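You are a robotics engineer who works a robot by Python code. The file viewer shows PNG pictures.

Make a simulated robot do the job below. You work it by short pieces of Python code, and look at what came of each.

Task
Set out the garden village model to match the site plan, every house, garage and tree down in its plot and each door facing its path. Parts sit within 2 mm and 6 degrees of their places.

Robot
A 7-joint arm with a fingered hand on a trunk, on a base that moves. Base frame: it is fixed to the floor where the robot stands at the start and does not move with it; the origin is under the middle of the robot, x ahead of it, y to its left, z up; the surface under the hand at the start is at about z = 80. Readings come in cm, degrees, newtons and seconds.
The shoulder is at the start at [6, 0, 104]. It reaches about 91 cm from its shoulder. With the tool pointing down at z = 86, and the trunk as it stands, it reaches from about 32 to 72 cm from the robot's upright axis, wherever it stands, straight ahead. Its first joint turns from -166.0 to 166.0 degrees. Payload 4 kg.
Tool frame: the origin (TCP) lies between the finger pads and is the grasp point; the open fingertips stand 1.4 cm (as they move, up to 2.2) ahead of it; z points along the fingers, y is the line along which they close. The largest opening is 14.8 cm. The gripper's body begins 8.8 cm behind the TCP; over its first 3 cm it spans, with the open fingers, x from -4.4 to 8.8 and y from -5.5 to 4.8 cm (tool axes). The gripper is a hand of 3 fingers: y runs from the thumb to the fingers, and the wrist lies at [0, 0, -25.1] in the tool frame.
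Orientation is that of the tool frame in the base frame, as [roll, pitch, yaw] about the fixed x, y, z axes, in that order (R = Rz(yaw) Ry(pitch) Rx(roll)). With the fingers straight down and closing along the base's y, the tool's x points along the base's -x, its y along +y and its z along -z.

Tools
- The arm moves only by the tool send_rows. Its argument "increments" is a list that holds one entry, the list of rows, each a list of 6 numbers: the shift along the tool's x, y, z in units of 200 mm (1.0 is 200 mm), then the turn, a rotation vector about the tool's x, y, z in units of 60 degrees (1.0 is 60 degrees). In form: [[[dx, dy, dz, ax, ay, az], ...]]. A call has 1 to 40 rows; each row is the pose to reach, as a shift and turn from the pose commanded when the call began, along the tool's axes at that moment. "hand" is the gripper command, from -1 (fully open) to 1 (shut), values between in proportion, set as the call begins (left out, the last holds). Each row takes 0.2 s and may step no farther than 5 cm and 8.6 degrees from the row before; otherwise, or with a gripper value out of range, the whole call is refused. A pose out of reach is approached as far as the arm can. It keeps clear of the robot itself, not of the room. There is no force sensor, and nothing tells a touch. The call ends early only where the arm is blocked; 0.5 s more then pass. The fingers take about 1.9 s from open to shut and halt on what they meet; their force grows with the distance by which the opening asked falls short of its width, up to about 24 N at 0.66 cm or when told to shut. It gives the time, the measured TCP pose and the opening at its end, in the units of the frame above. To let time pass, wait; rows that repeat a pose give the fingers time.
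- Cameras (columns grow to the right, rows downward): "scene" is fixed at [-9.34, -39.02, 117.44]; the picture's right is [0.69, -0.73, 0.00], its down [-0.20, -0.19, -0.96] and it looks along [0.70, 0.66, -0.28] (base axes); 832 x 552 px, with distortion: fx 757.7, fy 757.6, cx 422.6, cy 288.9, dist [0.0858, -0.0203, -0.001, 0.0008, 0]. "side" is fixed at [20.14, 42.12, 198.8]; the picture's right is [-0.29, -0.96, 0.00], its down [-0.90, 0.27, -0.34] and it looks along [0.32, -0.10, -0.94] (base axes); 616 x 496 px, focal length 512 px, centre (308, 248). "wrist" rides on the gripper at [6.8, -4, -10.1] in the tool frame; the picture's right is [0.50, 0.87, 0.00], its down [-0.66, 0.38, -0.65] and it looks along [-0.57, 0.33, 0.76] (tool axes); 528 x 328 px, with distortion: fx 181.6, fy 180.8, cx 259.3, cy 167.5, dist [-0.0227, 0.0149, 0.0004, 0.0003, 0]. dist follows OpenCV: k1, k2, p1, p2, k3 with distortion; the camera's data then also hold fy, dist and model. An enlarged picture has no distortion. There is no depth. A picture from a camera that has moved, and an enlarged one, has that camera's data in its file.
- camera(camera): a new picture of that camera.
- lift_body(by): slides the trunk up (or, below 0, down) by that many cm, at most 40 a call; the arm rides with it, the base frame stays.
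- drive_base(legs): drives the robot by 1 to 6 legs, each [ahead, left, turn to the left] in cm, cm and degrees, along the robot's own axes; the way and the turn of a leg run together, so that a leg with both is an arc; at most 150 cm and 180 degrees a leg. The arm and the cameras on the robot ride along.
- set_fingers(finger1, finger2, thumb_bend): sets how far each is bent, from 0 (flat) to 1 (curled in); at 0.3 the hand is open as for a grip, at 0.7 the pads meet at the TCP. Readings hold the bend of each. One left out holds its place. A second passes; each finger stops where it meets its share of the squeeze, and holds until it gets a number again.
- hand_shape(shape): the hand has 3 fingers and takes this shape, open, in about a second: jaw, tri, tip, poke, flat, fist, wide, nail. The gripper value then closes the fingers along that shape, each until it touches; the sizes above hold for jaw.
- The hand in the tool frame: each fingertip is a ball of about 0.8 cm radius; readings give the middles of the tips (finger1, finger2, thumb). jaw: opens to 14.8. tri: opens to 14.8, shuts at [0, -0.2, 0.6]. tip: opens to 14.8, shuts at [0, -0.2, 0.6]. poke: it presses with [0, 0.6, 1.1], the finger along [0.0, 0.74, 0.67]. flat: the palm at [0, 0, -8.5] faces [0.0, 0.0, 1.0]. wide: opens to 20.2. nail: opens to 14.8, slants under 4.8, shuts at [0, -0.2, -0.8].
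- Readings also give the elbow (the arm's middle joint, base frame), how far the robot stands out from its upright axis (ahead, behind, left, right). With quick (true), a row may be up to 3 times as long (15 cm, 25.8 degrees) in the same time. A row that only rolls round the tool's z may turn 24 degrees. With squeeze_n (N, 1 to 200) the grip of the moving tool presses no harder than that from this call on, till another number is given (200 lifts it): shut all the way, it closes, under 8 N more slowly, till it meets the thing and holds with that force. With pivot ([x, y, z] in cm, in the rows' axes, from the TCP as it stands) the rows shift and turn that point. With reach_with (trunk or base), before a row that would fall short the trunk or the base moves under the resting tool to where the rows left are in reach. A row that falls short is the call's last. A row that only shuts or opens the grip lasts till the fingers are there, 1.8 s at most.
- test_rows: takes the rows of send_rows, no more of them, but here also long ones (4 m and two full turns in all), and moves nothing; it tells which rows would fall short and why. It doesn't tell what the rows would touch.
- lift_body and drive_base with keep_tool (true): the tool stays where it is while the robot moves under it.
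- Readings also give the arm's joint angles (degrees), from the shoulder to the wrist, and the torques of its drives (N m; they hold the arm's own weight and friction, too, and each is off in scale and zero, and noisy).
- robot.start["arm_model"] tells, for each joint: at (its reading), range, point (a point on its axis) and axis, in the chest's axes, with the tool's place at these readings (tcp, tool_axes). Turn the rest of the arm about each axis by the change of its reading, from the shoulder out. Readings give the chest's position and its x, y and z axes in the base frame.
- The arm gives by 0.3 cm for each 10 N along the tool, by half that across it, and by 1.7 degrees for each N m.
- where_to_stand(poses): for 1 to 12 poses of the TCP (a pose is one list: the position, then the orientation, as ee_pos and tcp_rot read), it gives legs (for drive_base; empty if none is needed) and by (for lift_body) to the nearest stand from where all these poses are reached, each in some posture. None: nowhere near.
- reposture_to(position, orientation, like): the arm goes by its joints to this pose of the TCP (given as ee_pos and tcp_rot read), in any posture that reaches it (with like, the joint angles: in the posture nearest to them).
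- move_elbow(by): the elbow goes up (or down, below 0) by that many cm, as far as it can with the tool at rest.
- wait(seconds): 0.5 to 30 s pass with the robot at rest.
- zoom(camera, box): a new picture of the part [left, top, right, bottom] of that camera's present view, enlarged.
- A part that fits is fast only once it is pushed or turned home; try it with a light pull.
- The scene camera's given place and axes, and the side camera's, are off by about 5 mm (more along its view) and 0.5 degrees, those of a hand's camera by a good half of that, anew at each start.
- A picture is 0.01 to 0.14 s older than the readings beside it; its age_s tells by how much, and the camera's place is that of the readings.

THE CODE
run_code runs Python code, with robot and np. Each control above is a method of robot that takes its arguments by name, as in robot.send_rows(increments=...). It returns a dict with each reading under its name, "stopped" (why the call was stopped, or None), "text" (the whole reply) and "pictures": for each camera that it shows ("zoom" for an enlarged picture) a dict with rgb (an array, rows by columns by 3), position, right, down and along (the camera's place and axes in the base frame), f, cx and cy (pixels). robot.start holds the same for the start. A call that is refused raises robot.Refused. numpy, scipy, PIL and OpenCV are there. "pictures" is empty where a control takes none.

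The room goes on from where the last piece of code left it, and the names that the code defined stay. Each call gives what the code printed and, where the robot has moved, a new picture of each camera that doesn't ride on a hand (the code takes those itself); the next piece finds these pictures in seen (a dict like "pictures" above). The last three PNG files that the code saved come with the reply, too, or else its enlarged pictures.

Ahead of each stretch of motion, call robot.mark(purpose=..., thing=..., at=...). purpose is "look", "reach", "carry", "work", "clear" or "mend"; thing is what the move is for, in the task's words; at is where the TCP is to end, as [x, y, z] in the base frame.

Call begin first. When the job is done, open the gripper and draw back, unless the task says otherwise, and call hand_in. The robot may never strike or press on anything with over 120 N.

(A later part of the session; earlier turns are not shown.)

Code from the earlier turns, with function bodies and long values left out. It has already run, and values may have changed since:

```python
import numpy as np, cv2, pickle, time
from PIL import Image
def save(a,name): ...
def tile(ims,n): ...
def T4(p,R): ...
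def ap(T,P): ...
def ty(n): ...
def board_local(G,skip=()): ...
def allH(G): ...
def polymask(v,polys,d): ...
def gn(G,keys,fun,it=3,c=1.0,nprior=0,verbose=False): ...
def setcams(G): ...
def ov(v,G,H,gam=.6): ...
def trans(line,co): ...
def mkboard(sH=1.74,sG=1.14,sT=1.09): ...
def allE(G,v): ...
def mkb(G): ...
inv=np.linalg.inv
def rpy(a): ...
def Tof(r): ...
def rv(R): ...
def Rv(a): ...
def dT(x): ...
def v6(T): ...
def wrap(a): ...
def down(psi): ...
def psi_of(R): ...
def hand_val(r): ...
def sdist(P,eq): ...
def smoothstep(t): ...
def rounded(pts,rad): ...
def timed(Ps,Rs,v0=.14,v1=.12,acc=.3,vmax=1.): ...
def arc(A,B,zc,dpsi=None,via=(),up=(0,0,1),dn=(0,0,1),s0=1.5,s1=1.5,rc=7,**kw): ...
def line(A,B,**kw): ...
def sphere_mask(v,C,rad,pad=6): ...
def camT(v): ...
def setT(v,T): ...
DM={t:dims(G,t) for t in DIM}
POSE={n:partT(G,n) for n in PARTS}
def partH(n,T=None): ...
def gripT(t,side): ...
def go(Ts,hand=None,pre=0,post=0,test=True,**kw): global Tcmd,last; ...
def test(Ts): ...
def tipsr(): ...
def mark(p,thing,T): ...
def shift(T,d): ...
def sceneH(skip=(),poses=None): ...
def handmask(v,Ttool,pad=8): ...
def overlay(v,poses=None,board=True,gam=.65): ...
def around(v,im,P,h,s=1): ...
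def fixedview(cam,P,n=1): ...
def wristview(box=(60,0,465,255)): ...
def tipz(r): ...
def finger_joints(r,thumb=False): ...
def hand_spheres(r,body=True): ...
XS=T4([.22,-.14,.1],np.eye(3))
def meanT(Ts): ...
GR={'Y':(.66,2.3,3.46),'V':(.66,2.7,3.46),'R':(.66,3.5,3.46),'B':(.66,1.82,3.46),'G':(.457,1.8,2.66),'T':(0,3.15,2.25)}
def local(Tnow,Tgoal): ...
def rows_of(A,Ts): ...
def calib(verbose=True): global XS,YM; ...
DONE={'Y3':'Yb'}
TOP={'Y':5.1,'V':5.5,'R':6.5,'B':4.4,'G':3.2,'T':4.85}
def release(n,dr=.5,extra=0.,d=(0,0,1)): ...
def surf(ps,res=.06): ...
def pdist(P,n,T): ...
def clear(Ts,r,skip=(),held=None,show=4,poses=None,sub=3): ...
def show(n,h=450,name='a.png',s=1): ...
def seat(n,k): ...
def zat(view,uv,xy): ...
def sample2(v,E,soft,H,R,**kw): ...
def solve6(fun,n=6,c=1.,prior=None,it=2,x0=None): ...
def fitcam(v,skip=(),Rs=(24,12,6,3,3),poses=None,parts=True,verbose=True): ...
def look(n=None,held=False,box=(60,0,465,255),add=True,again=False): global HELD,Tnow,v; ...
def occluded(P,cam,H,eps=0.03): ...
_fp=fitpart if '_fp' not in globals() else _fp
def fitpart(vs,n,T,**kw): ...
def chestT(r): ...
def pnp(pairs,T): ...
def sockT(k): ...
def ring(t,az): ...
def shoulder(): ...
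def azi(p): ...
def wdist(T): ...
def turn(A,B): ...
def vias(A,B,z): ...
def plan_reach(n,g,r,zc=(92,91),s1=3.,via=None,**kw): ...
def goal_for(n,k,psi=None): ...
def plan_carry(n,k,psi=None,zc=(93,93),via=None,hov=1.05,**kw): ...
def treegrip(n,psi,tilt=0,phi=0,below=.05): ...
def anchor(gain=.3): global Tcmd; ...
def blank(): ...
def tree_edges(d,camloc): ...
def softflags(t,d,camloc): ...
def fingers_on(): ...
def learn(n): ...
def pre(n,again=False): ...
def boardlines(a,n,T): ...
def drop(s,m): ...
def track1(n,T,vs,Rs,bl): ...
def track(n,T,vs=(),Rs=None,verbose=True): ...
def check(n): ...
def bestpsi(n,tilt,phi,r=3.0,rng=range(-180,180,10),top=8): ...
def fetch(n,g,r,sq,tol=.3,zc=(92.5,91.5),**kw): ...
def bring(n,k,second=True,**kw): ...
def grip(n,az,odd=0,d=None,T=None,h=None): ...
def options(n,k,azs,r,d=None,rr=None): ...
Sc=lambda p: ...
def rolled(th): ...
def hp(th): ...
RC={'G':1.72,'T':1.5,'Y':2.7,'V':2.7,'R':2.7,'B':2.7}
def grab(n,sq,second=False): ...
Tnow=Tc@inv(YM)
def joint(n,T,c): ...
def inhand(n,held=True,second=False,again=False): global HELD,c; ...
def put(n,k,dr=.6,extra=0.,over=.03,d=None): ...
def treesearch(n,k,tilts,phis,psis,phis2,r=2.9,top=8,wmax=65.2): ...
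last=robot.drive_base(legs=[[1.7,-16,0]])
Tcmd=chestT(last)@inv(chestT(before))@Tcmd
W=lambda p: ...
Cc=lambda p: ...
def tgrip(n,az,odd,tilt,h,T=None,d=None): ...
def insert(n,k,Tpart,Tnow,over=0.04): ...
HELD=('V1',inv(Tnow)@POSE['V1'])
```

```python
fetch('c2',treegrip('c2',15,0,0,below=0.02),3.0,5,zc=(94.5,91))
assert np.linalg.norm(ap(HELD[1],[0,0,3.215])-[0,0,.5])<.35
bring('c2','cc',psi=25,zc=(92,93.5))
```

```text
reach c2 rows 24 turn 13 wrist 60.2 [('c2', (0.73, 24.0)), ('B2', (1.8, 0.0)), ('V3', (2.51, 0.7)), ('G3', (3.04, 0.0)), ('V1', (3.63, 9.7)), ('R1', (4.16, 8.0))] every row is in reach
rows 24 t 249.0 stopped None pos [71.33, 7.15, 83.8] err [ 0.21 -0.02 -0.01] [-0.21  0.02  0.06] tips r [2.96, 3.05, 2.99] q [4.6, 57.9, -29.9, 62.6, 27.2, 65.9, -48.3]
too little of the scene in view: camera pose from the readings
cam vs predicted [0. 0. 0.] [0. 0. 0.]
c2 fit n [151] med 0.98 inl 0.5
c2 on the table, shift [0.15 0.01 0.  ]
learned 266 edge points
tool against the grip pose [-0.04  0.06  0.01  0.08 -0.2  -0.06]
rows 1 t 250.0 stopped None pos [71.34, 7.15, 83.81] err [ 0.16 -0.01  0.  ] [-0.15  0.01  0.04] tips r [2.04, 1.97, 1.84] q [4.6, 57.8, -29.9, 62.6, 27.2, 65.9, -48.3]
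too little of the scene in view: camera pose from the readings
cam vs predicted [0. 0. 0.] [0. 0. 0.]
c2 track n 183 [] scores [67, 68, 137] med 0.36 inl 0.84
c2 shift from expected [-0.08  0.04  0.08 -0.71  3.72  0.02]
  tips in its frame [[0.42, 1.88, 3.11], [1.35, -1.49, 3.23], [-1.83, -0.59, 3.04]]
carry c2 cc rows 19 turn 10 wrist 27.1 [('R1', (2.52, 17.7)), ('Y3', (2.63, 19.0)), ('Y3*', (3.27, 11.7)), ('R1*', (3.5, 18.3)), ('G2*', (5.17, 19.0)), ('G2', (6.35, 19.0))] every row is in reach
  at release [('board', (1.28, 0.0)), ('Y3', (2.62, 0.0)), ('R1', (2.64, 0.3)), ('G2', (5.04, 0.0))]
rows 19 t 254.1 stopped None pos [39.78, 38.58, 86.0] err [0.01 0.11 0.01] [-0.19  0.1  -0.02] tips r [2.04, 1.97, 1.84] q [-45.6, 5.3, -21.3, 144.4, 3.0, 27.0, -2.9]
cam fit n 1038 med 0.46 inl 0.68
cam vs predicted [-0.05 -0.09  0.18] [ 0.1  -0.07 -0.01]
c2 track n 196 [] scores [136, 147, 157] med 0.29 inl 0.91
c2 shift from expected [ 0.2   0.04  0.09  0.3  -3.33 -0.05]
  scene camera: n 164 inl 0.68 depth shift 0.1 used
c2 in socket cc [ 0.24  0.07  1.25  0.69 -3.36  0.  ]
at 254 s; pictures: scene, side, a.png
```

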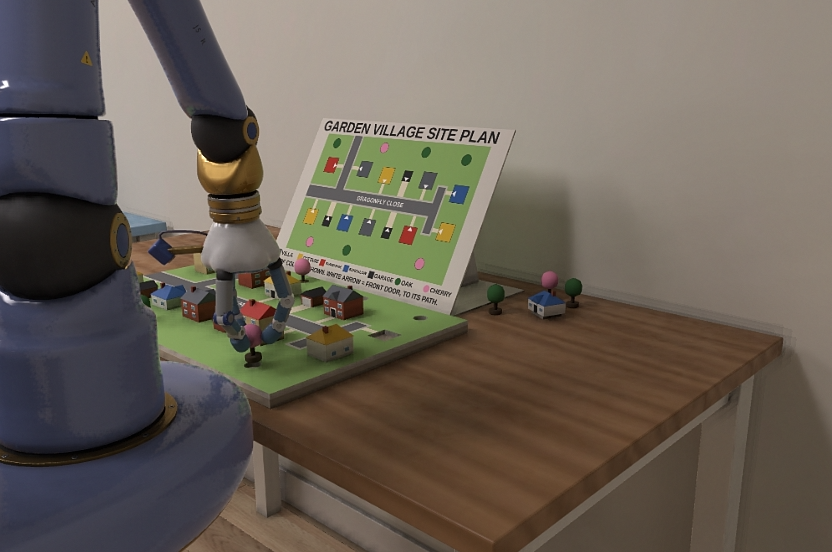

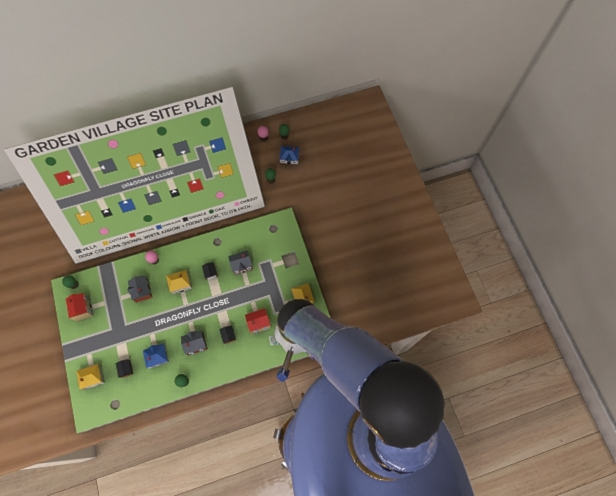

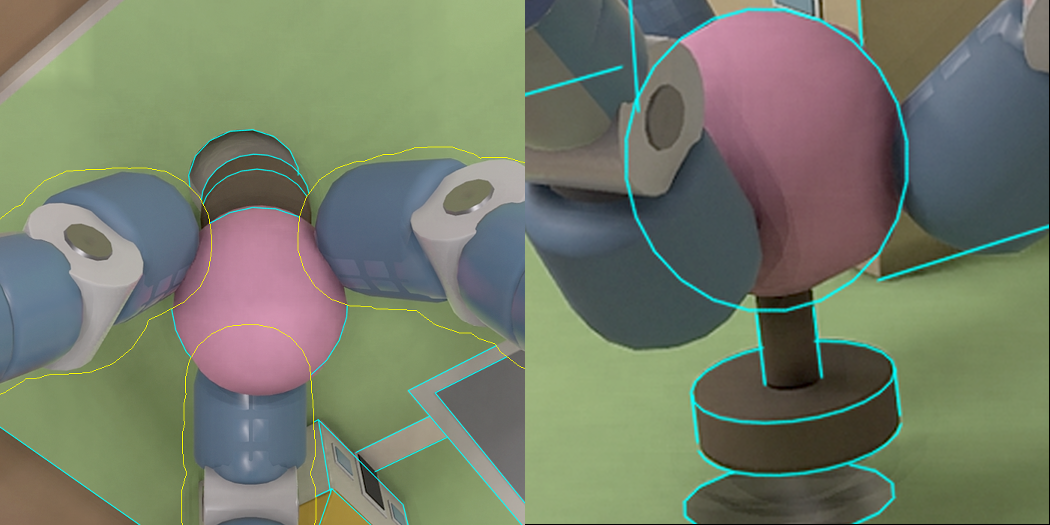

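```python
import inspect
print(TOP, GR, RC)
print(np.round(v6(inv(sockT('cc'))@POSE['c2']),2))
ok=put('c2','cc'); print(ok, DONE)
```

```text
{'Y': 5.1, 'V': 5.5, 'R': 6.5, 'B': 4.4, 'G': 3.2, 'T': 4.85} {'Y': (0.66, 2.3, 3.46), 'V': (0.66, 2.7, 3.46), 'R': (0.66, 3.5, 3.46), 'B': (0.66, 1.78, 3.46), 'G': (0.457, 1.8, 2.66), 'T': (0, 3.15, 2.25)} {'G': 1.72, 'T': 1.5, 'Y': 2.7, 'V': 2.7, 'R': 2.7, 'B': 2.7}
[ 0.24  0.07  1.25  0.43 -3.41  8.67]
correction [-0.02 -0.02 -1.27] [-0.76  3.35 -0.  ]
rows 8 t 256.0 stopped None pos [39.68, 38.45, 84.84] err [-0.07 -0.03  0.11] [ 0.18 -0.18 -0.03] tips r [2.04, 1.97, 1.84] q [-43.4, 9.3, -20.4, 142.6, 7.5, 28.3, -8.0]
cam fit n 811 med 0.66 inl 0.58
cam vs predicted [-0.02 -0.11  0.06] [ 0.16 -0.13  0.1 ]
c2 track n 143 [] scores [125, 110, 109] med 0.24 inl 0.97
c2 shift from expected [-0.06  0.03  0.11 -0.18  0.29  0.  ]
  scene camera: n 115 inl 0.72 depth shift 0.07 used
c2 in socket cc [-0.04 -0.07  0.    0.27 -0.11  0.  ]
release clearances [('c2', (0.54, 0.7)), ('board', (1.19, 0.0)), ('Y3', (2.33, 1.3)), ('R1', (2.57, 3.0))]
rows 5 t 258.3 stopped None pos [39.76, 38.41, 87.77] err [ 0.02 -0.05  0.04] [ 0.   -0.04 -0.02] tips r [2.73, 2.88, 2.82] q [-44.5, 4.0, -21.1, 140.8, 2.9, 35.2, -3.6]
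cam fit n 1124 med 0.5 inl 0.7
cam vs predicted [-0.06 -0.11  0.15] [ 0.2  -0.11 -0.05]
True {'Y3': 'Yb', 'G3': 'Gb', 'o3': 'od', 'c3': 'ca', 'G2': 'Gc', 'R1': 'Rb', 'Y2': 'Yc', 'V3': 'Vc', 'o4': 'oa', 'R2': 'Ra', 'V2': 'Va', 'G1': 'Ga', 'Y1': 'Ya', 'V1': 'Vb', 'B2': 'Bb', 'c2': 'cc'}
at 258 s; pictures: scene, side, a.png, b.png
```

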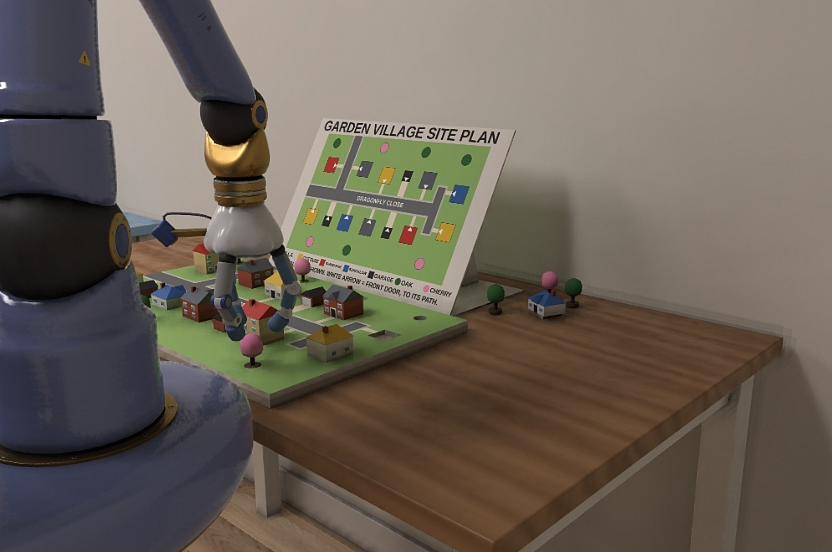

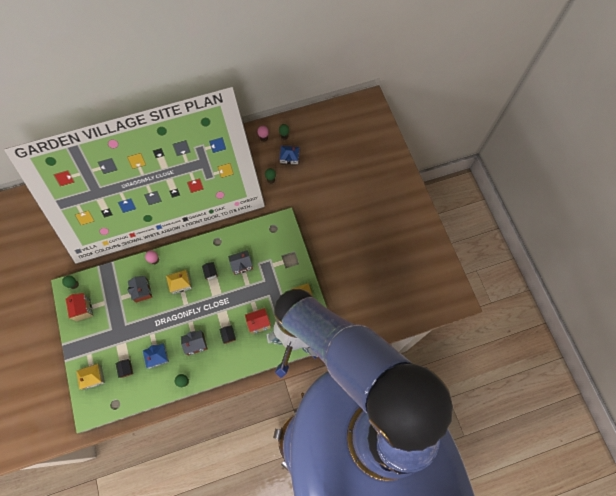

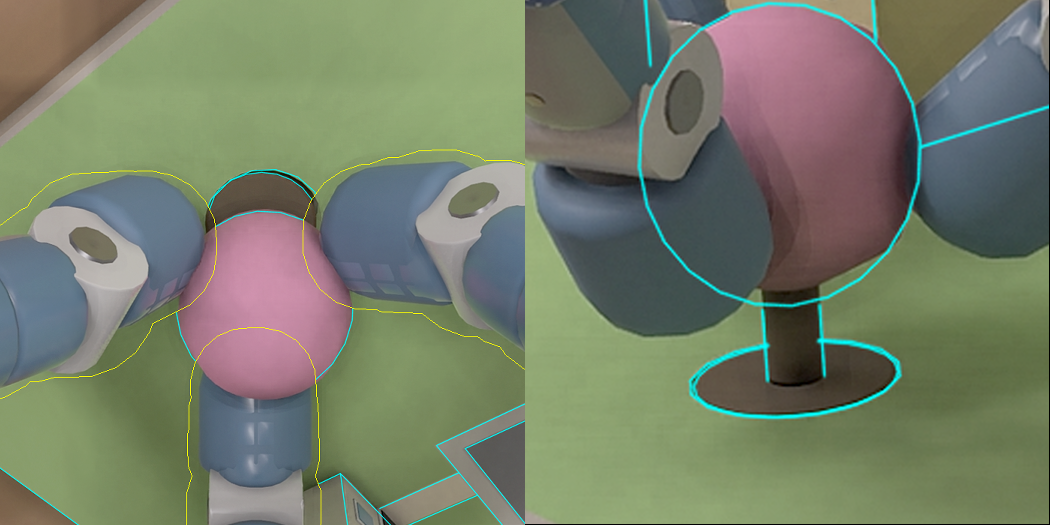

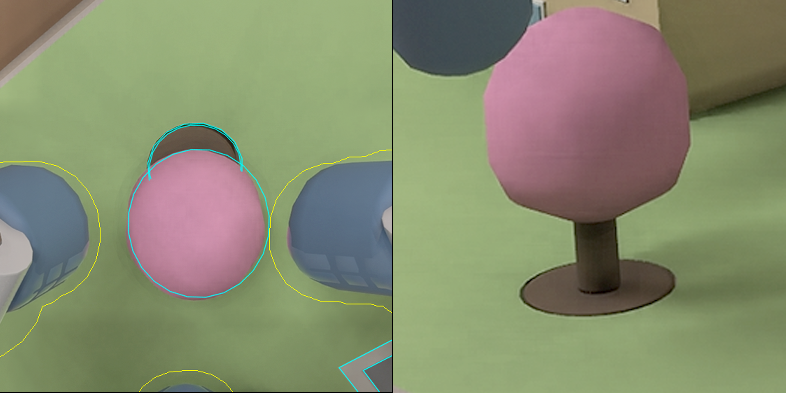

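```python
print(DM)
for k in ['Ba','ob','oc','cb']: print(k, v6(sockT(k)))
for n in ['B1','o1','o2','c1']: print(n, v6(POSE[n]))
print('XS',v6(XS))
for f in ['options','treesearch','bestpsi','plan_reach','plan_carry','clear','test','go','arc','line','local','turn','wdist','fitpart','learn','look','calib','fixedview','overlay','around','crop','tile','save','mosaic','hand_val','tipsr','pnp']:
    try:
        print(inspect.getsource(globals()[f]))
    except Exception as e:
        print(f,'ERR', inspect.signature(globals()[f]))
```

```text
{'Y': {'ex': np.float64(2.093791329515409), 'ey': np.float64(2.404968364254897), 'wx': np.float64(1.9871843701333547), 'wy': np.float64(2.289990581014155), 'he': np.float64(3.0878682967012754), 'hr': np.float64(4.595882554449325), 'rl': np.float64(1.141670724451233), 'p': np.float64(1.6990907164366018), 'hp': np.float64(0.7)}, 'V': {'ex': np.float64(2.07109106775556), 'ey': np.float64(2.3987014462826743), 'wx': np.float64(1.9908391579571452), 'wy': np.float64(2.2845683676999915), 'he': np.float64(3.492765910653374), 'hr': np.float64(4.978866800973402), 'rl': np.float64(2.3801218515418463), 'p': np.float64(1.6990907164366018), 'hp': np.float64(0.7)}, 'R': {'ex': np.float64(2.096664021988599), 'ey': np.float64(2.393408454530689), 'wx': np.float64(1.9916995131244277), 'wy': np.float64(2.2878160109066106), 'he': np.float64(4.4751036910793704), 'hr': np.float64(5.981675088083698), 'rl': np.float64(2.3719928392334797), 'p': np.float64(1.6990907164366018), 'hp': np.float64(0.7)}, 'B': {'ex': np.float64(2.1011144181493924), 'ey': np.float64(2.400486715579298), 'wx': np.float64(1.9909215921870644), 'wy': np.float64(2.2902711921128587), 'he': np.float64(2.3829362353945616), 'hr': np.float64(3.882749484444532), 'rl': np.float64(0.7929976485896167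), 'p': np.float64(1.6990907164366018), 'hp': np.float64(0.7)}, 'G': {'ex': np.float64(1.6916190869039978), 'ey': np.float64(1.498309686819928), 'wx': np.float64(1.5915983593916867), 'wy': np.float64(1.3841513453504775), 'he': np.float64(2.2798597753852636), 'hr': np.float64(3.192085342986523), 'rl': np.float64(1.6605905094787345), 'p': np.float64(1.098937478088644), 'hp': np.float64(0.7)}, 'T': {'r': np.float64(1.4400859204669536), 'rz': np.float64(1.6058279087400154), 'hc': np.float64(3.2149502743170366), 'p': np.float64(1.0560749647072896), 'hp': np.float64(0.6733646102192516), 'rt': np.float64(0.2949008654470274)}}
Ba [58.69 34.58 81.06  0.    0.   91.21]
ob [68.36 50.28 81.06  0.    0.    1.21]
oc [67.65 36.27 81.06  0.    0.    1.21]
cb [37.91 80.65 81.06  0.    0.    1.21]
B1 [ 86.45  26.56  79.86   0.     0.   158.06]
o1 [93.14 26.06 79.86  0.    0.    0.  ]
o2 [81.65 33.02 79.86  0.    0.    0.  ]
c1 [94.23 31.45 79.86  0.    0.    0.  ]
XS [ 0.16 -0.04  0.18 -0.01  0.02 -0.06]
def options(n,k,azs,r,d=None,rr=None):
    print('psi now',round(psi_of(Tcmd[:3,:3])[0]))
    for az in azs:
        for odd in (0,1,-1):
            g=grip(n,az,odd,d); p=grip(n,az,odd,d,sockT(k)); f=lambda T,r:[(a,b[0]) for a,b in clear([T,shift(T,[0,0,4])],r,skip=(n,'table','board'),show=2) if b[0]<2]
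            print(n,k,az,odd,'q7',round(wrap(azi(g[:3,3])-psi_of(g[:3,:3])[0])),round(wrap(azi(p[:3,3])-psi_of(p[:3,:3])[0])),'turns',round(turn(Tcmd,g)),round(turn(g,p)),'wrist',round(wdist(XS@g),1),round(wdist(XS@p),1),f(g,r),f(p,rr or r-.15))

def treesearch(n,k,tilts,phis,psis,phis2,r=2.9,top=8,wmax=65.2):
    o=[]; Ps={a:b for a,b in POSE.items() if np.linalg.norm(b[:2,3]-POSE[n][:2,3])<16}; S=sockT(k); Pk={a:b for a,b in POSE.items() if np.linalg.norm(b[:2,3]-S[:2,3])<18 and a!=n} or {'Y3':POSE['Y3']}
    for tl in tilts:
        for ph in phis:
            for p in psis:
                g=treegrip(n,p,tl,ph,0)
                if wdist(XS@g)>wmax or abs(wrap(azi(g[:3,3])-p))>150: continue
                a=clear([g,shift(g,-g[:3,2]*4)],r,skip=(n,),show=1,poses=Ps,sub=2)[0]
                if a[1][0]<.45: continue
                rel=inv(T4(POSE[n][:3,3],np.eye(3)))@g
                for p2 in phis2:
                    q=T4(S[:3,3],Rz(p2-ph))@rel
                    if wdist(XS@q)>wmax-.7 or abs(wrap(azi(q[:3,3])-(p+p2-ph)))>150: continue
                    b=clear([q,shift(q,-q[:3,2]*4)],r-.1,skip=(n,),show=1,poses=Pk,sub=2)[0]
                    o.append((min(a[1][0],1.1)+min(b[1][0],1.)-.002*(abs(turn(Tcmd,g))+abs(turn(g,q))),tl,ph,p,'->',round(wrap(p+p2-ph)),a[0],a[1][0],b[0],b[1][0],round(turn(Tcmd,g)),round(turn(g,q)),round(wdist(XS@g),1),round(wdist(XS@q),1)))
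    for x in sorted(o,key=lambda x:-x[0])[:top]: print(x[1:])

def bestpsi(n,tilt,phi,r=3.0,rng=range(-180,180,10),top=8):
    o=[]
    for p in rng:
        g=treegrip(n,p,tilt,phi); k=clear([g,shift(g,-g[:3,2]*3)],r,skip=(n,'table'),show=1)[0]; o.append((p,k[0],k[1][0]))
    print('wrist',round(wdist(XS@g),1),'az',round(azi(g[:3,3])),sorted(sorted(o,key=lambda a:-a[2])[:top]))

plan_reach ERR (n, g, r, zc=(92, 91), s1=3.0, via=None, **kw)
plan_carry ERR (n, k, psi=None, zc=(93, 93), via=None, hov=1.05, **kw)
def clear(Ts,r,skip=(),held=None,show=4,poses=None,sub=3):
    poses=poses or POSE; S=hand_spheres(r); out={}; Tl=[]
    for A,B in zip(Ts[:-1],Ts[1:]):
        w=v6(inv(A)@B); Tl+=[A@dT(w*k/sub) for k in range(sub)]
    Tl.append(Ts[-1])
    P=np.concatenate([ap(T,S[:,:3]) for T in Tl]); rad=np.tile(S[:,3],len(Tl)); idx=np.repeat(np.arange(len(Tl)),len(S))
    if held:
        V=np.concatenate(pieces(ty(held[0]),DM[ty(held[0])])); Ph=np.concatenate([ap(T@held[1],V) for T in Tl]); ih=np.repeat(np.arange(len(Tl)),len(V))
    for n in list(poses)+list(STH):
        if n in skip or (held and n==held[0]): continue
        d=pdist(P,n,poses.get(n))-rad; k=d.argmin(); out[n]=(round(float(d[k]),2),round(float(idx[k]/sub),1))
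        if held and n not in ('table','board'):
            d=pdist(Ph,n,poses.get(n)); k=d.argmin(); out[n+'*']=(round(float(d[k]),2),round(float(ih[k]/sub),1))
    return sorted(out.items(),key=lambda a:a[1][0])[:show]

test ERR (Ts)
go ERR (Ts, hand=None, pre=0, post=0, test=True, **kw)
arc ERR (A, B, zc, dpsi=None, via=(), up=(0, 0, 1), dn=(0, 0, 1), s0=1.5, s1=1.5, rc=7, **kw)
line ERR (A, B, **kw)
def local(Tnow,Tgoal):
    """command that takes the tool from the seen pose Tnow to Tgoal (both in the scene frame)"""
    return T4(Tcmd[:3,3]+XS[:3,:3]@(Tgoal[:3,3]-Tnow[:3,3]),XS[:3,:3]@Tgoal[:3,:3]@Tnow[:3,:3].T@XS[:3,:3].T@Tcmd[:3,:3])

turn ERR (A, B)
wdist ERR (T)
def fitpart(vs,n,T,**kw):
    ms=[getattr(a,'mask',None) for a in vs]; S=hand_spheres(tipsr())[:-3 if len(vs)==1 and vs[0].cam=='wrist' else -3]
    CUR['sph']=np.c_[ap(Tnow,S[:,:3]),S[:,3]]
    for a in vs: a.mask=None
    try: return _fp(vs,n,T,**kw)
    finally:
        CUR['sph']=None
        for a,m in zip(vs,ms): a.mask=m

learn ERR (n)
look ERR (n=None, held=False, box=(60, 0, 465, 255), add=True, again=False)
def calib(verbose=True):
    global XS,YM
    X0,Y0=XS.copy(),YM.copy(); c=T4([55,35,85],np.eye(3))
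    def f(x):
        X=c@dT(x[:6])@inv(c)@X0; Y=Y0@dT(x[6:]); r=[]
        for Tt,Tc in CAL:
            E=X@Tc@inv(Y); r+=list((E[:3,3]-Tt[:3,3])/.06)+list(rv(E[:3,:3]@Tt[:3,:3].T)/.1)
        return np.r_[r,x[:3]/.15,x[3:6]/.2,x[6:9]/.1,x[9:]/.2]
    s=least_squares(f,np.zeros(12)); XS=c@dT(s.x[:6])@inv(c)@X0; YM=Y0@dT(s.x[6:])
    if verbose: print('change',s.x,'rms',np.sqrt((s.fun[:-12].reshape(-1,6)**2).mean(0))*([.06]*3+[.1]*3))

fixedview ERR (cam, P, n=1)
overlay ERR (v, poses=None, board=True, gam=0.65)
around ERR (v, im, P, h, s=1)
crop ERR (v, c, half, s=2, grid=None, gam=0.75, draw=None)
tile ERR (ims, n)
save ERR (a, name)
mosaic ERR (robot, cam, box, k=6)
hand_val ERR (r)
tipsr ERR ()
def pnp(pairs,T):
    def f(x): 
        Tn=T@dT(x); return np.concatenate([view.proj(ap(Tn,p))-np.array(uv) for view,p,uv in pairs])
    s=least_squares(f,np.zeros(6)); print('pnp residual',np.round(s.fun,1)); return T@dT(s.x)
at 258 s; pictures: none, as the robot has not moved
```

```python
print('psi now',psi_of(Tcmd[:3,:3]), 'tips',last.get('fingertips') or [ (k,last[k]) for k in last if 'tip' in k])
for tl in (-11,-12,-13,-14,-16):
  for h in (1.4,1.5,1.7):
    g=tgrip('B1',0,0,tl,h)
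    S=hand_spheres(3.46)
    P=ap(inv(POSE['B1'])@g,S[:,:3])
    zmin=(P[:,2]-S[:,3]).min()
    print(tl,h,'w',round(wdist(XS@g),1),'low',round(zmin,2),clear([g,shift(g,-g[:3,2]*4)],4.2,skip=(),show=4))
print(np.round(hand_spheres(3.46),2))
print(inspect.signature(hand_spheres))
```

```text
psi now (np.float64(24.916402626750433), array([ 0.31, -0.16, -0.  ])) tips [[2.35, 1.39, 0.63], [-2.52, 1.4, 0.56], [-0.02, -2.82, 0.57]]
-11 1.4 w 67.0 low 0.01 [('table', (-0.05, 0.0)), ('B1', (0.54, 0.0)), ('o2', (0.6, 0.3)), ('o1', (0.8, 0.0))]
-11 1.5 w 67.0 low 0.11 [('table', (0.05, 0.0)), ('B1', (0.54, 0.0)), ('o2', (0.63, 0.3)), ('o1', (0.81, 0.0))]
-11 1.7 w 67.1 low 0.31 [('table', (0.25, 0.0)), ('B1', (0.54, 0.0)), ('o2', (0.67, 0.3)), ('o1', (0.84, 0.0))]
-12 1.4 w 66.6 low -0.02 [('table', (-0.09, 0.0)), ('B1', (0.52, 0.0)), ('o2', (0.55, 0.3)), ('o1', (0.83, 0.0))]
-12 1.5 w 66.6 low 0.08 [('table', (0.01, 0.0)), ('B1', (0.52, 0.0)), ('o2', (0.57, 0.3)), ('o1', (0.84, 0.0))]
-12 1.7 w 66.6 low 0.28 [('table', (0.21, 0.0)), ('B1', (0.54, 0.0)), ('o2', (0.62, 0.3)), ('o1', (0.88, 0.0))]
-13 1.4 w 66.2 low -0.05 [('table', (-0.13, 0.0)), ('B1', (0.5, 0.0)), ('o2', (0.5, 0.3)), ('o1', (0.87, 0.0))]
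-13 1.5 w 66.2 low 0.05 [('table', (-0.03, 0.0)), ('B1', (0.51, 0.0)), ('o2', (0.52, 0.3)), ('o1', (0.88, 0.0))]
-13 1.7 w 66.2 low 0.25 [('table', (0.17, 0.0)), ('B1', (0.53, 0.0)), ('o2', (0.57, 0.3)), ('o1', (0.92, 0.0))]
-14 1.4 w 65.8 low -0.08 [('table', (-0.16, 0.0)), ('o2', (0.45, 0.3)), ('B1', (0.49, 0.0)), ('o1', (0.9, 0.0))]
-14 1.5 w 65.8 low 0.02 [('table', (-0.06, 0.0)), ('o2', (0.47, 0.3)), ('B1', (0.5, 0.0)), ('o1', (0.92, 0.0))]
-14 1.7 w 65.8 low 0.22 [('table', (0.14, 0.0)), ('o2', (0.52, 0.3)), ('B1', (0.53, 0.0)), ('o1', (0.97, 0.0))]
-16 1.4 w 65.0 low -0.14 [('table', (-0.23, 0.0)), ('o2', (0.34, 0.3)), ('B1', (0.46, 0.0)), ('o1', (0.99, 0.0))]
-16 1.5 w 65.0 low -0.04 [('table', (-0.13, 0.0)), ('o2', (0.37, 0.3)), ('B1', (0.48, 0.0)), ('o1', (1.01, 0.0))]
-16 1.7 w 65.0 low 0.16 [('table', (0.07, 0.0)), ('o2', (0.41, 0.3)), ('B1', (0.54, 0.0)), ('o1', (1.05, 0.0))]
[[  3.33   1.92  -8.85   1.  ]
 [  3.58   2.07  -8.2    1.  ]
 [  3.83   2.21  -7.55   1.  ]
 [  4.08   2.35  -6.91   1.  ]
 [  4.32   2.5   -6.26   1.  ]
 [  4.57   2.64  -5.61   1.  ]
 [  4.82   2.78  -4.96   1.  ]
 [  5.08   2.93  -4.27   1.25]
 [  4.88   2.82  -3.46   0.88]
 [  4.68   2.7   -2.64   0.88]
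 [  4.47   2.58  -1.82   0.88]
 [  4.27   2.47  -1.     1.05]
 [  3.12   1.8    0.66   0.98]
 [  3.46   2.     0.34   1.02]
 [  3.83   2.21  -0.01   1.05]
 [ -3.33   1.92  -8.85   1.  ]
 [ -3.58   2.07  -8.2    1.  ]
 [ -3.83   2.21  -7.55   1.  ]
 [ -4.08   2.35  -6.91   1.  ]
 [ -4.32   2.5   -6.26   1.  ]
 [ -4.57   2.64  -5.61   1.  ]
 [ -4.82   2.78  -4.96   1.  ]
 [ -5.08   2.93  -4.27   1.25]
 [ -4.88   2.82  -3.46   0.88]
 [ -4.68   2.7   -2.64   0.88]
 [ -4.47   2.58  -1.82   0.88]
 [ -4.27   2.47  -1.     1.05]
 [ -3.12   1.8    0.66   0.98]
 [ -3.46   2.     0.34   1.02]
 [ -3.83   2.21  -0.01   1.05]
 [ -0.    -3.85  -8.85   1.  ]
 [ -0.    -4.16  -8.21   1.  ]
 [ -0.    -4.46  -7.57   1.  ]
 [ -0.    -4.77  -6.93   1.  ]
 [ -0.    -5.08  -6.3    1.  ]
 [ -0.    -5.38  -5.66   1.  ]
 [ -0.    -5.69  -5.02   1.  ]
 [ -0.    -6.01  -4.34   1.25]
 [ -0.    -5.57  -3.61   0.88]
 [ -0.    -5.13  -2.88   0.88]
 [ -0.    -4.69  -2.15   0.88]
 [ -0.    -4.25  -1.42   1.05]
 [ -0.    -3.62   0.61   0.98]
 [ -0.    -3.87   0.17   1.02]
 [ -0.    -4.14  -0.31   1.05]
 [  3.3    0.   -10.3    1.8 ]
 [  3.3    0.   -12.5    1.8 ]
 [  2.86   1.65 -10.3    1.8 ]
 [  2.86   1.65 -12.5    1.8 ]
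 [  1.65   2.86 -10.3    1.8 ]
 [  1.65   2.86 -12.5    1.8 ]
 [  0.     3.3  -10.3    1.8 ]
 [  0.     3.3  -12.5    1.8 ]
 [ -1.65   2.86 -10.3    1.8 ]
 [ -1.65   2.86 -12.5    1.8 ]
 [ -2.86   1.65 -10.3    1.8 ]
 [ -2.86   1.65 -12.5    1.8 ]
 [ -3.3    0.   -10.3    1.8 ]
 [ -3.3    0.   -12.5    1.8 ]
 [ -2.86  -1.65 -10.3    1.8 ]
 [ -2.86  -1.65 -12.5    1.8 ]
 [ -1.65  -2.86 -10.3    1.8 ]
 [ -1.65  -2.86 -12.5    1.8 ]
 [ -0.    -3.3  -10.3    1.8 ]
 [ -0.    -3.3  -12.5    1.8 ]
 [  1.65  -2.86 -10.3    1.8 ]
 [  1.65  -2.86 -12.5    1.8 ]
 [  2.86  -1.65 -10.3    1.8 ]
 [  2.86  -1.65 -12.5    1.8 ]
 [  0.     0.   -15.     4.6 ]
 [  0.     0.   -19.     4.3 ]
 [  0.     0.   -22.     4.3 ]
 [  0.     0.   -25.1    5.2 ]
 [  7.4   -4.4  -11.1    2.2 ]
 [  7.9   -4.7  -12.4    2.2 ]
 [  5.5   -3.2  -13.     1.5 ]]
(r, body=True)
at 258 s; pictures: none, as the robot has not moved
```

```python
r1=robot.zoom(camera='scene',box=[470,255,610,345]); r2=robot.zoom(camera='side',box=[235,110,325,195])
```

```text
at 258 s; pictures: 2501_zoom.png, 2502_zoom.png
```

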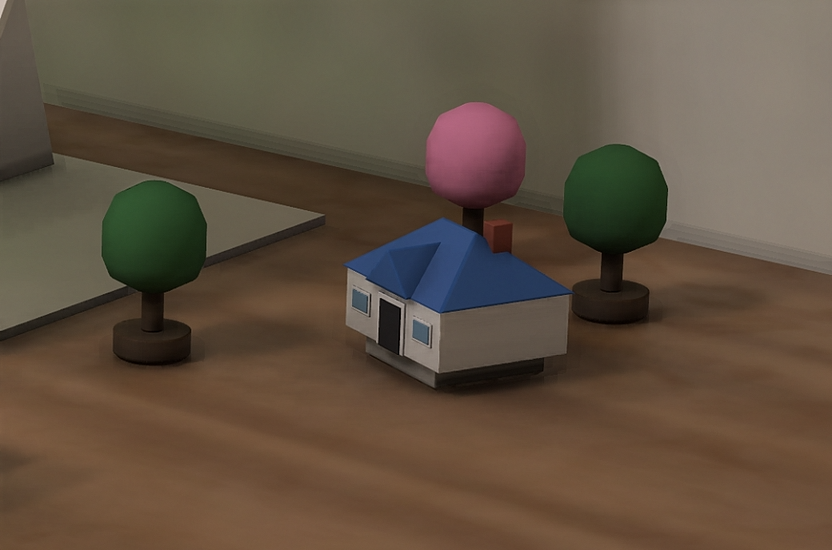

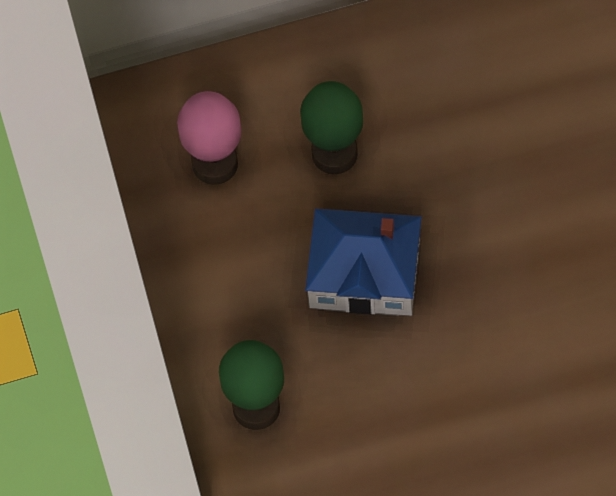

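```python
for odd in (0,1,-1):
  for tl,h in ((-13.5,1.9),(-14.5,1.95)):
    g=tgrip('B1',0,odd,tl,h); p=tgrip('B1',0,odd,tl,h,T=sockT('Ba'))
    S=hand_spheres(3.46); P=ap(inv(POSE['B1'])@g,S[:,:3])
    print(odd,tl,h,'psi',round(psi_of(g[:3,:3])[0]),round(psi_of(p[:3,:3])[0]),'turns',round(turn(Tcmd,g)),round(turn(g,p)),'w',round(wdist(XS@g),1),'low',round((P[:,2]-S[:,3]).min(),2),'tips',np.round(P[[12,27,42]],2).tolist())
    print('   pick',clear([g,shift(g,[0,0,4])],4.2,skip=('B1',),show=4))
    print('   pick along',clear([g,shift(g,-g[:3,2]*4)],4.2,skip=('B1',),show=4))
    print('   place',clear([p,shift(p,[0,0,4])],4.0,skip=('B1',),show=4))
print(sorted(k for k in last.keys()))
print(HELD)
```

```text
0 -13.5 1.9 psi 158 91 turns 133 -67 w 66.1 low 0.44 tips [[2.4, 3.12, 1.42], [2.4, -3.12, 1.42], [-2.86, -0.0, 2.74]]
   pick [('table', (0.36, 0.0)), ('o2', (0.67, 0.0)), ('o1', (0.99, 0.0)), ('foot', (2.74, 0.0))]
   pick along [('table', (0.36, 0.0)), ('o2', (0.59, 0.3)), ('o1', (0.99, 0.0)), ('sign', (2.29, 1.0))]
   place [('board', (-0.28, 0.0)), ('table', (1.58, 0.0)), ('Y3', (2.27, 0.0)), ('R1', (3.09, 0.0))]
0 -14.5 1.95 psi 158 91 turns 133 -67 w 65.7 low 0.46 tips [[2.39, 3.12, 1.44], [2.39, -3.12, 1.44], [-2.84, -0.0, 2.85]]
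   pick [('table', (0.37, 0.0)), ('o2', (0.63, 0.0)), ('o1', (1.04, 0.0)), ('foot', (2.73, 0.0))]
   pick along [('table', (0.37, 0.0)), ('o2', (0.55, 0.3)), ('o1', (1.04, 0.0)), ('sign', (2.19, 1.0))]
   place [('board', (-0.26, 0.0)), ('table', (1.59, 0.0)), ('Y3', (2.27, 0.0)), ('R1', (3.02, 0.0))]
1 -13.5 1.9 psi -82 -149 turns -107 -67 w 66.1 low 0.44 tips [[-2.86, 0.0, 2.68], [2.4, 3.12, 1.42], [2.42, -3.13, 1.47]]
   pick [('table', (0.36, 0.0)), ('o1', (0.65, 0.0)), ('o2', (0.79, 0.0)), ('sign', (2.19, 1.0))]
   pick along [('table', (0.36, 0.0)), ('o1', (0.65, 0.0)), ('o2', (0.79, 0.0)), ('sign', (1.45, 1.0))]
   place [('board', (-0.28, 0.0)), ('table', (1.58, 0.0)), ('Y3', (2.27, 0.0)), ('V1', (2.99, 0.0))]
1 -14.5 1.95 psi -82 -149 turns -107 -67 w 65.7 low 0.46 tips [[-2.85, -0.0, 2.79], [2.39, 3.12, 1.44], [2.41, -3.13, 1.49]]
   pick [('table', (0.37, 0.0)), ('o1', (0.71, 0.0)), ('o2', (0.74, 0.0)), ('sign', (1.96, 1.0))]
   pick along [('table', (0.37, 0.0)), ('o1', (0.71, 0.0)), ('o2', (0.74, 0.0)), ('sign', (1.18, 1.0))]
   place [('board', (-0.26, 0.0)), ('table', (1.59, 0.0)), ('Y3', (2.27, 0.0)), ('V1', (2.91, 0.0))]
-1 -13.5 1.9 psi 38 -29 turns 13 -67 w 66.1 low 0.44 tips [[2.4, -3.12, 1.42], [-2.86, -0.0, 2.68], [2.42, 3.13, 1.47]]
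   pick [('table', (0.36, 0.0)), ('o1', (0.65, 0.0)), ('o2', (0.67, 0.0)), ('foot', (2.74, 0.0))]
   pick along [('table', (0.36, 0.0)), ('o2', (0.59, 0.3)), ('o1', (0.65, 0.0)), ('sign', (2.29, 1.0))]
   place [('board', (-0.28, 0.0)), ('table', (1.58, 0.0)), ('V1', (2.46, 0.0)), ('Y3', (2.6, 0.3))]
-1 -14.5 1.95 psi 38 -29 turns 13 -67 w 65.7 low 0.46 tips [[2.39, -3.12, 1.44], [-2.85, -0.0, 2.79], [2.41, 3.13, 1.49]]
   pick [('table', (0.37, 0.0)), ('o2', (0.63, 0.0)), ('o1', (0.71, 0.0)), ('foot', (2.73, 0.0))]
   pick along [('table', (0.37, 0.0)), ('o2', (0.55, 0.3)), ('o1', (0.71, 0.0)), ('sign', (2.19, 1.0))]
   place [('board', (-0.26, 0.0)), ('table', (1.59, 0.0)), ('V1', (2.48, 0.0)), ('Y3', (2.6, 0.3))]
['bend', 'chest axes', 'chest position', 'clock', 'ee_pos', 'elbow', 'finger_gap', 'fingertips', 'joint angles', 'joint torques', "joints allow a turn about the tool's z of", 'pictures', 'robot x, y, heading', 'shape', 'stands out', 'stopped', 'tcp_rot', 'text', 'trunk travel left (down, up)']
('c2', array([[-0.26,  0.97,  0.  ,  0.06],
       [ 0.97,  0.26,  0.01,  0.11],
       [ 0.01,  0.01, -1.  ,  3.68],
       [ 0.  ,  0.  ,  0.  ,  1.  ]]))
at 258 s; pictures: none, as the robot has not moved
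```

```python
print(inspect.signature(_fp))
ims=[]
for n in ['B1','o2','o1','c1']:
    P=ap(POSE[n],[0,0,2.2])
    vs=[fixedview('scene',P),fixedview('side',P)]
    out=fitpart(vs,n,POSE[n],planar=True)
    T=out[0] if isinstance(out,tuple) else out
    print(n,v6(inv(POSE[n])@T))
    for a in vs: ims.append(around(a,overlay(a),P,110,2))
save(tile(ims,4),'a.png')
g=tgrip('B1',0,0,-14,1.85)
Ts,ok=plan_reach('B1',g,4.2,zc=(92.5,90),dn=-g[:3,2]); print(ok,len(Ts))
print(clear([inv(XS)@T for T in Ts],4.2,skip=(),show=6))
```

```text
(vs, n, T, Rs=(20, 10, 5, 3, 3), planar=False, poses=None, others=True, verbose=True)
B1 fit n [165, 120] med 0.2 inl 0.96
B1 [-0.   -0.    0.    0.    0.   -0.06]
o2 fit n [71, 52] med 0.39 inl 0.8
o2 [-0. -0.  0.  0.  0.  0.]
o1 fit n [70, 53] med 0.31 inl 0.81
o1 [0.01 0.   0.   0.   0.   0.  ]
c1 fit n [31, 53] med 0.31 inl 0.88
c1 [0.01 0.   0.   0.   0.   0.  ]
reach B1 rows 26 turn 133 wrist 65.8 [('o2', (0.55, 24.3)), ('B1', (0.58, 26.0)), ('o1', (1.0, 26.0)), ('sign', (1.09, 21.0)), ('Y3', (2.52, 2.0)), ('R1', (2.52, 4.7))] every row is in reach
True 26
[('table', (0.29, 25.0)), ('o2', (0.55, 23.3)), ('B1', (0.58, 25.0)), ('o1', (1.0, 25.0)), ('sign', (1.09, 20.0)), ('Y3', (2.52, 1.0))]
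at 258 s; pictures: scene, side, a.png
```

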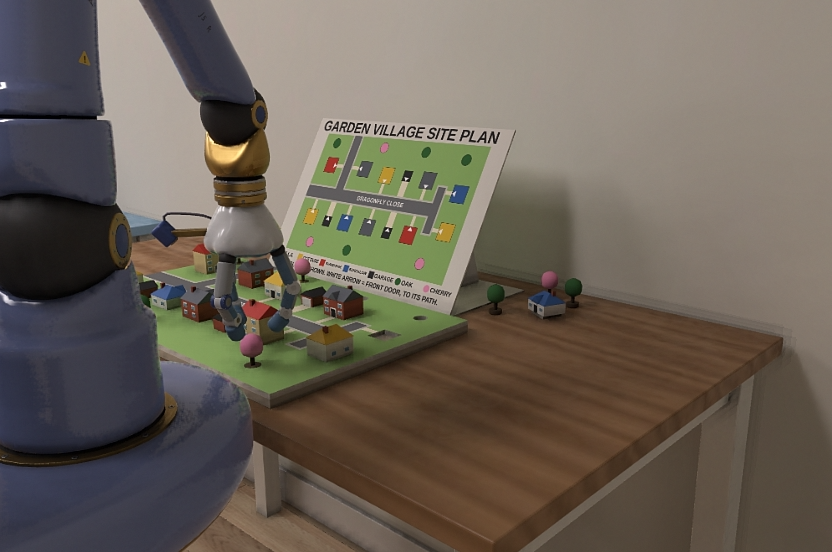

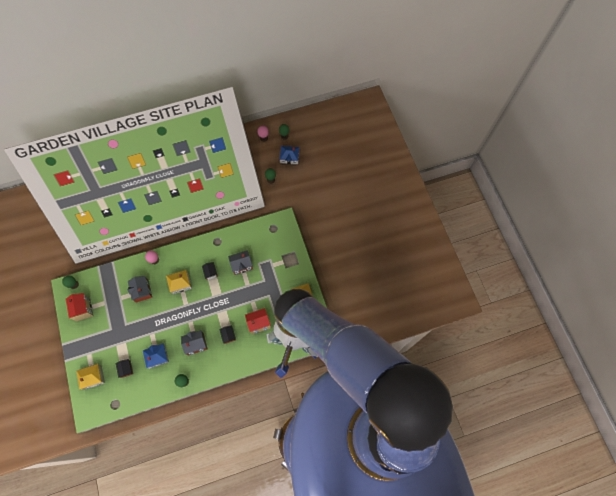

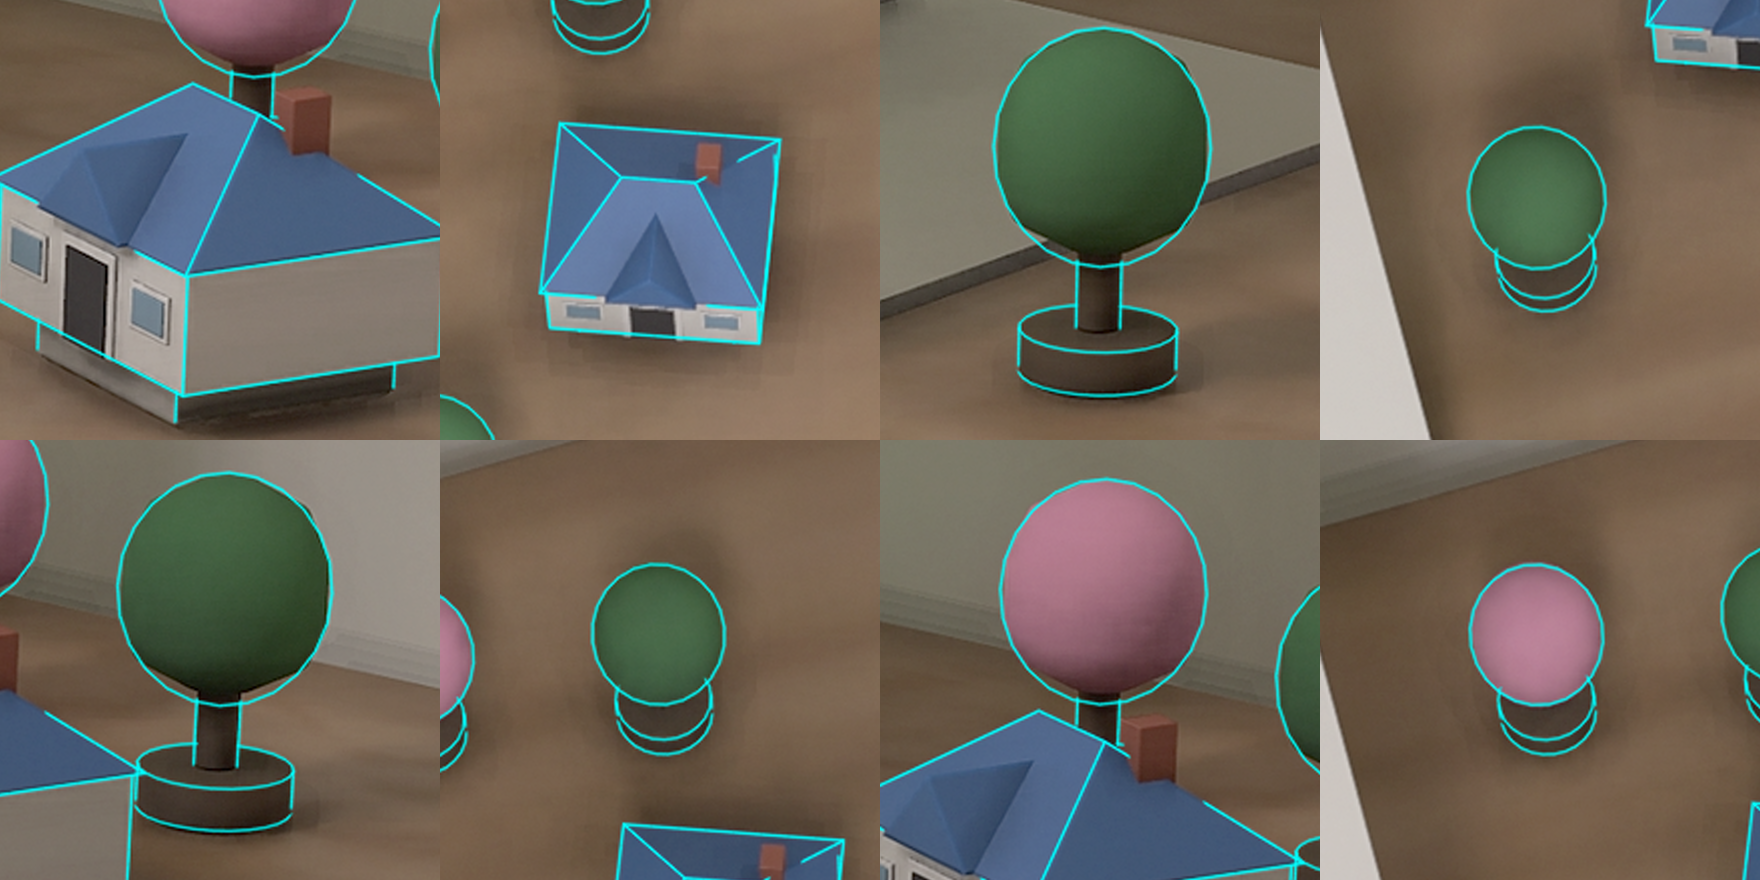

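```python
treesearch('o2','ob',[15,20,25],[40,55,70,85],[-20,-5,10,25,40],[0,20,40,60,80],top=10)
g=tgrip('B1',0,0,-14,1.85)
for via in ([(72,24)],[(70,22,92)]):
    try:
        Ts,ok=plan_reach('B1',g,4.2,zc=(92.5,90),dn=-g[:3,2],via=via); print(ok,len(Ts))
        print(np.round([T[:3,3] for T in Ts],1).tolist())
    except Exception as e: print('ERR',repr(e))
```

```text
(15, 55, -20, '->', -15, 'B1', 1.28, 'board', 0.97, -45, 5, 63.7, 53.9)
(15, 55, -20, '->', -35, 'B1', 1.28, 'board', 0.97, -45, -15, 63.7, 52.8)
(20, 40, -20, '->', -20, 'sign', 1.03, 'board', 1.01, -45, 0, 60.7, 50.7)
(15, 55, -20, '->', 5, 'B1', 1.28, 'board', 0.97, -45, 25, 63.7, 55.7)
(15, 55, -20, '->', -55, 'B1', 1.28, 'board', 0.97, -45, -35, 63.7, 52.5)
(20, 40, -20, '->', -40, 'sign', 1.03, 'board', 1.01, -45, -20, 60.7, 50.3)
(25, 40, -20, '->', -20, 'foot', 1.16, 'board', 0.89, -45, 0, 59.1, 48.7)
(15, 55, -20, '->', -75, 'B1', 1.28, 'V1', 0.97, -45, -55, 63.7, 53.0)
(20, 40, -20, '->', -60, 'sign', 1.03, 'board', 1.01, -45, -40, 60.7, 51.1)
(25, 40, -20, '->', -40, 'foot', 1.16, 'board', 0.89, -45, -20, 59.1, 48.1)
ERR ValueError('operands could not be broadcast together with shapes (2,) (3,) ')
reach B1 rows 26 turn 133 wrist 65.8 [('o2', (0.55, 24.3)), ('B1', (0.58, 26.0)), ('o1', (1.0, 26.0)), ('sign', (1.87, 22.0)), ('Y3', (2.5, 1.3)), ('c2', (2.54, 0.0))] every row is in reach
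True 26
[[39.8, 38.4, 88.7], [40.4, 38.1, 90.2], [42.0, 37.2, 91.5], [44.4, 35.9, 92.2], [46.8, 34.6, 92.4], [49.4, 33.2, 92.3], [51.8, 31.9, 92.3], [54.0, 30.7, 92.3], [56.1, 29.6, 92.2], [58.1, 28.5, 92.2], [60.2, 27.5, 92.1], [62.2, 26.5, 92.1], [64.3, 25.7, 92.0], [66.5, 25.0, 91.9], [68.8, 24.4, 91.8], [71.2, 24.0, 91.6], [73.7, 24.0, 91.4], [76.1, 24.4, 91.1], [78.3, 25.2, 90.8], [80.5, 26.0, 90.2], [82.7, 26.7, 89.1], [84.3, 27.0, 87.5], [85.2, 27.0, 85.7], [85.5, 26.9, 84.3], [85.8, 26.8, 83.2], [85.9, 26.7, 82.4]]
at 258 s; pictures: scene, side
```

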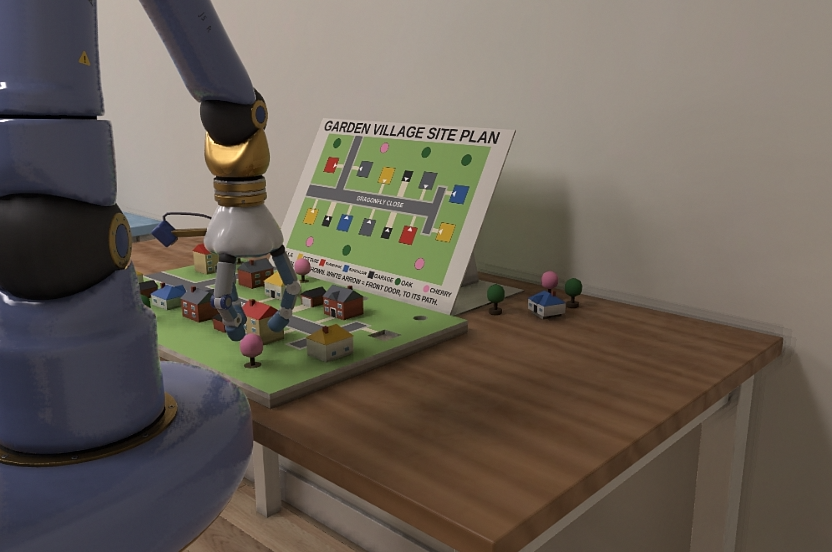

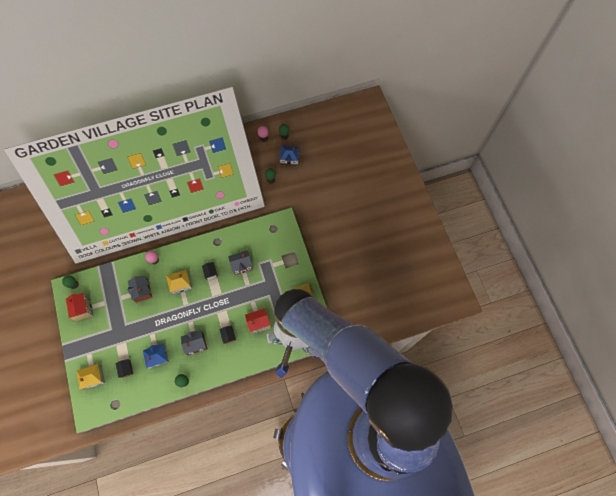

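```python
for tl,ph,p in [(15,55,-20),(15,60,-25),(17,60,-20),(17,65,-10),(15,55,-35),(13,60,-30),(17,70,0)]:
    g=treegrip('o2',p,tl,ph,0)
    print(tl,ph,p,'w',round(wdist(XS@g),1),clear([g,shift(g,-g[:3,2]*4)],3.0,skip=('o2',),show=4))
g=treegrip('o2',-20,17,60,0)
for via in ((),[(68,27,92)]):
    Ts,ok=plan_reach('o2',g,3.0,zc=(92.5,91),dn=-g[:3,2],via=via); print(ok,len(Ts))
    print(np.round([T[:3,3] for T in Ts],1).tolist())
```

```text
15 55 -20 w 63.7 [('B1', (1.22, 0.0)), ('sign', (1.37, 1.0)), ('foot', (1.47, 0.0)), ('table', (1.59, 0.0))]
15 60 -25 w 64.1 [('sign', (1.19, 0.0)), ('table', (1.5, 0.0)), ('B1', (1.52, 0.0)), ('foot', (1.61, 0.0))]
17 60 -20 w 63.7 [('B1', (1.18, 0.0)), ('sign', (1.47, 0.0)), ('table', (1.47, 0.0)), ('foot', (1.52, 0.0))]
17 65 -10 w 64.3 [('B1', (0.61, 0.0)), ('sign', (0.97, 1.0)), ('table', (1.52, 0.0)), ('foot', (1.71, 0.0))]
15 55 -35 w 63.7 [('sign', (0.7, 0.0)), ('table', (1.46, 0.0)), ('foot', (1.68, 0.0)), ('B1', (2.29, 0.0))]
13 60 -30 w 64.6 [('sign', (0.91, 0.0)), ('table', (1.56, 0.0)), ('foot', (1.68, 0.0)), ('B1', (1.89, 0.0))]
17 70 0 w 64.9 [('sign', (0.32, 1.0)), ('B1', (0.38, 0.0)), ('table', (1.58, 0.0)), ('foot', (2.25, 0.0))]
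reach o2 rows 18 turn -45 wrist 63.7 [('o2', (0.75, 17.3)), ('B1', (1.18, 18.0)), ('sign', (1.38, 13.7)), ('foot', (1.52, 18.0)), ('c2', (1.58, 0.0)), ('Y3', (2.54, 0.0))] every row is in reach
True 18
[[39.8, 38.4, 88.7], [40.5, 38.3, 90.1], [42.3, 38.0, 91.4], [45.1, 37.5, 92.1], [48.6, 36.8, 92.2], [52.7, 36.0, 92.0], [57.1, 35.2, 91.9], [61.5, 34.4, 91.7], [65.7, 33.6, 91.5], [69.6, 32.9, 91.4], [73.0, 32.3, 91.3], [76.0, 31.8, 90.9], [78.6, 31.5, 90.0], [80.4, 31.6, 88.7], [81.3, 31.9, 87.0], [81.5, 32.3, 85.6], [81.7, 32.6, 84.5], [81.8, 32.8, 83.8]]
reach o2 rows 18 turn -45 wrist 63.7 [('o2', (0.75, 17.3)), ('B1', (1.18, 18.0)), ('sign', (1.47, 18.0)), ('foot', (1.52, 18.0)), ('c2', (1.58, 0.0)), ('Y3', (2.54, 0.0))] every row is in reach
True 18
[[39.8, 38.4, 88.7], [40.5, 38.2, 90.2], [42.3, 37.4, 91.5], [45.0, 36.3, 92.2], [48.5, 34.9, 92.3], [52.6, 33.3, 92.3], [56.8, 31.6, 92.2], [61.2, 30.1, 92.1], [65.5, 29.0, 92.0], [69.5, 28.5, 91.8], [73.2, 28.6, 91.6], [76.3, 29.5, 91.2], [78.8, 30.4, 90.3], [80.5, 31.3, 88.9], [81.3, 31.9, 87.2], [81.5, 32.3, 85.6], [81.7, 32.6, 84.5], [81.8, 32.8, 83.8]]
at 258 s; pictures: scene, side
```

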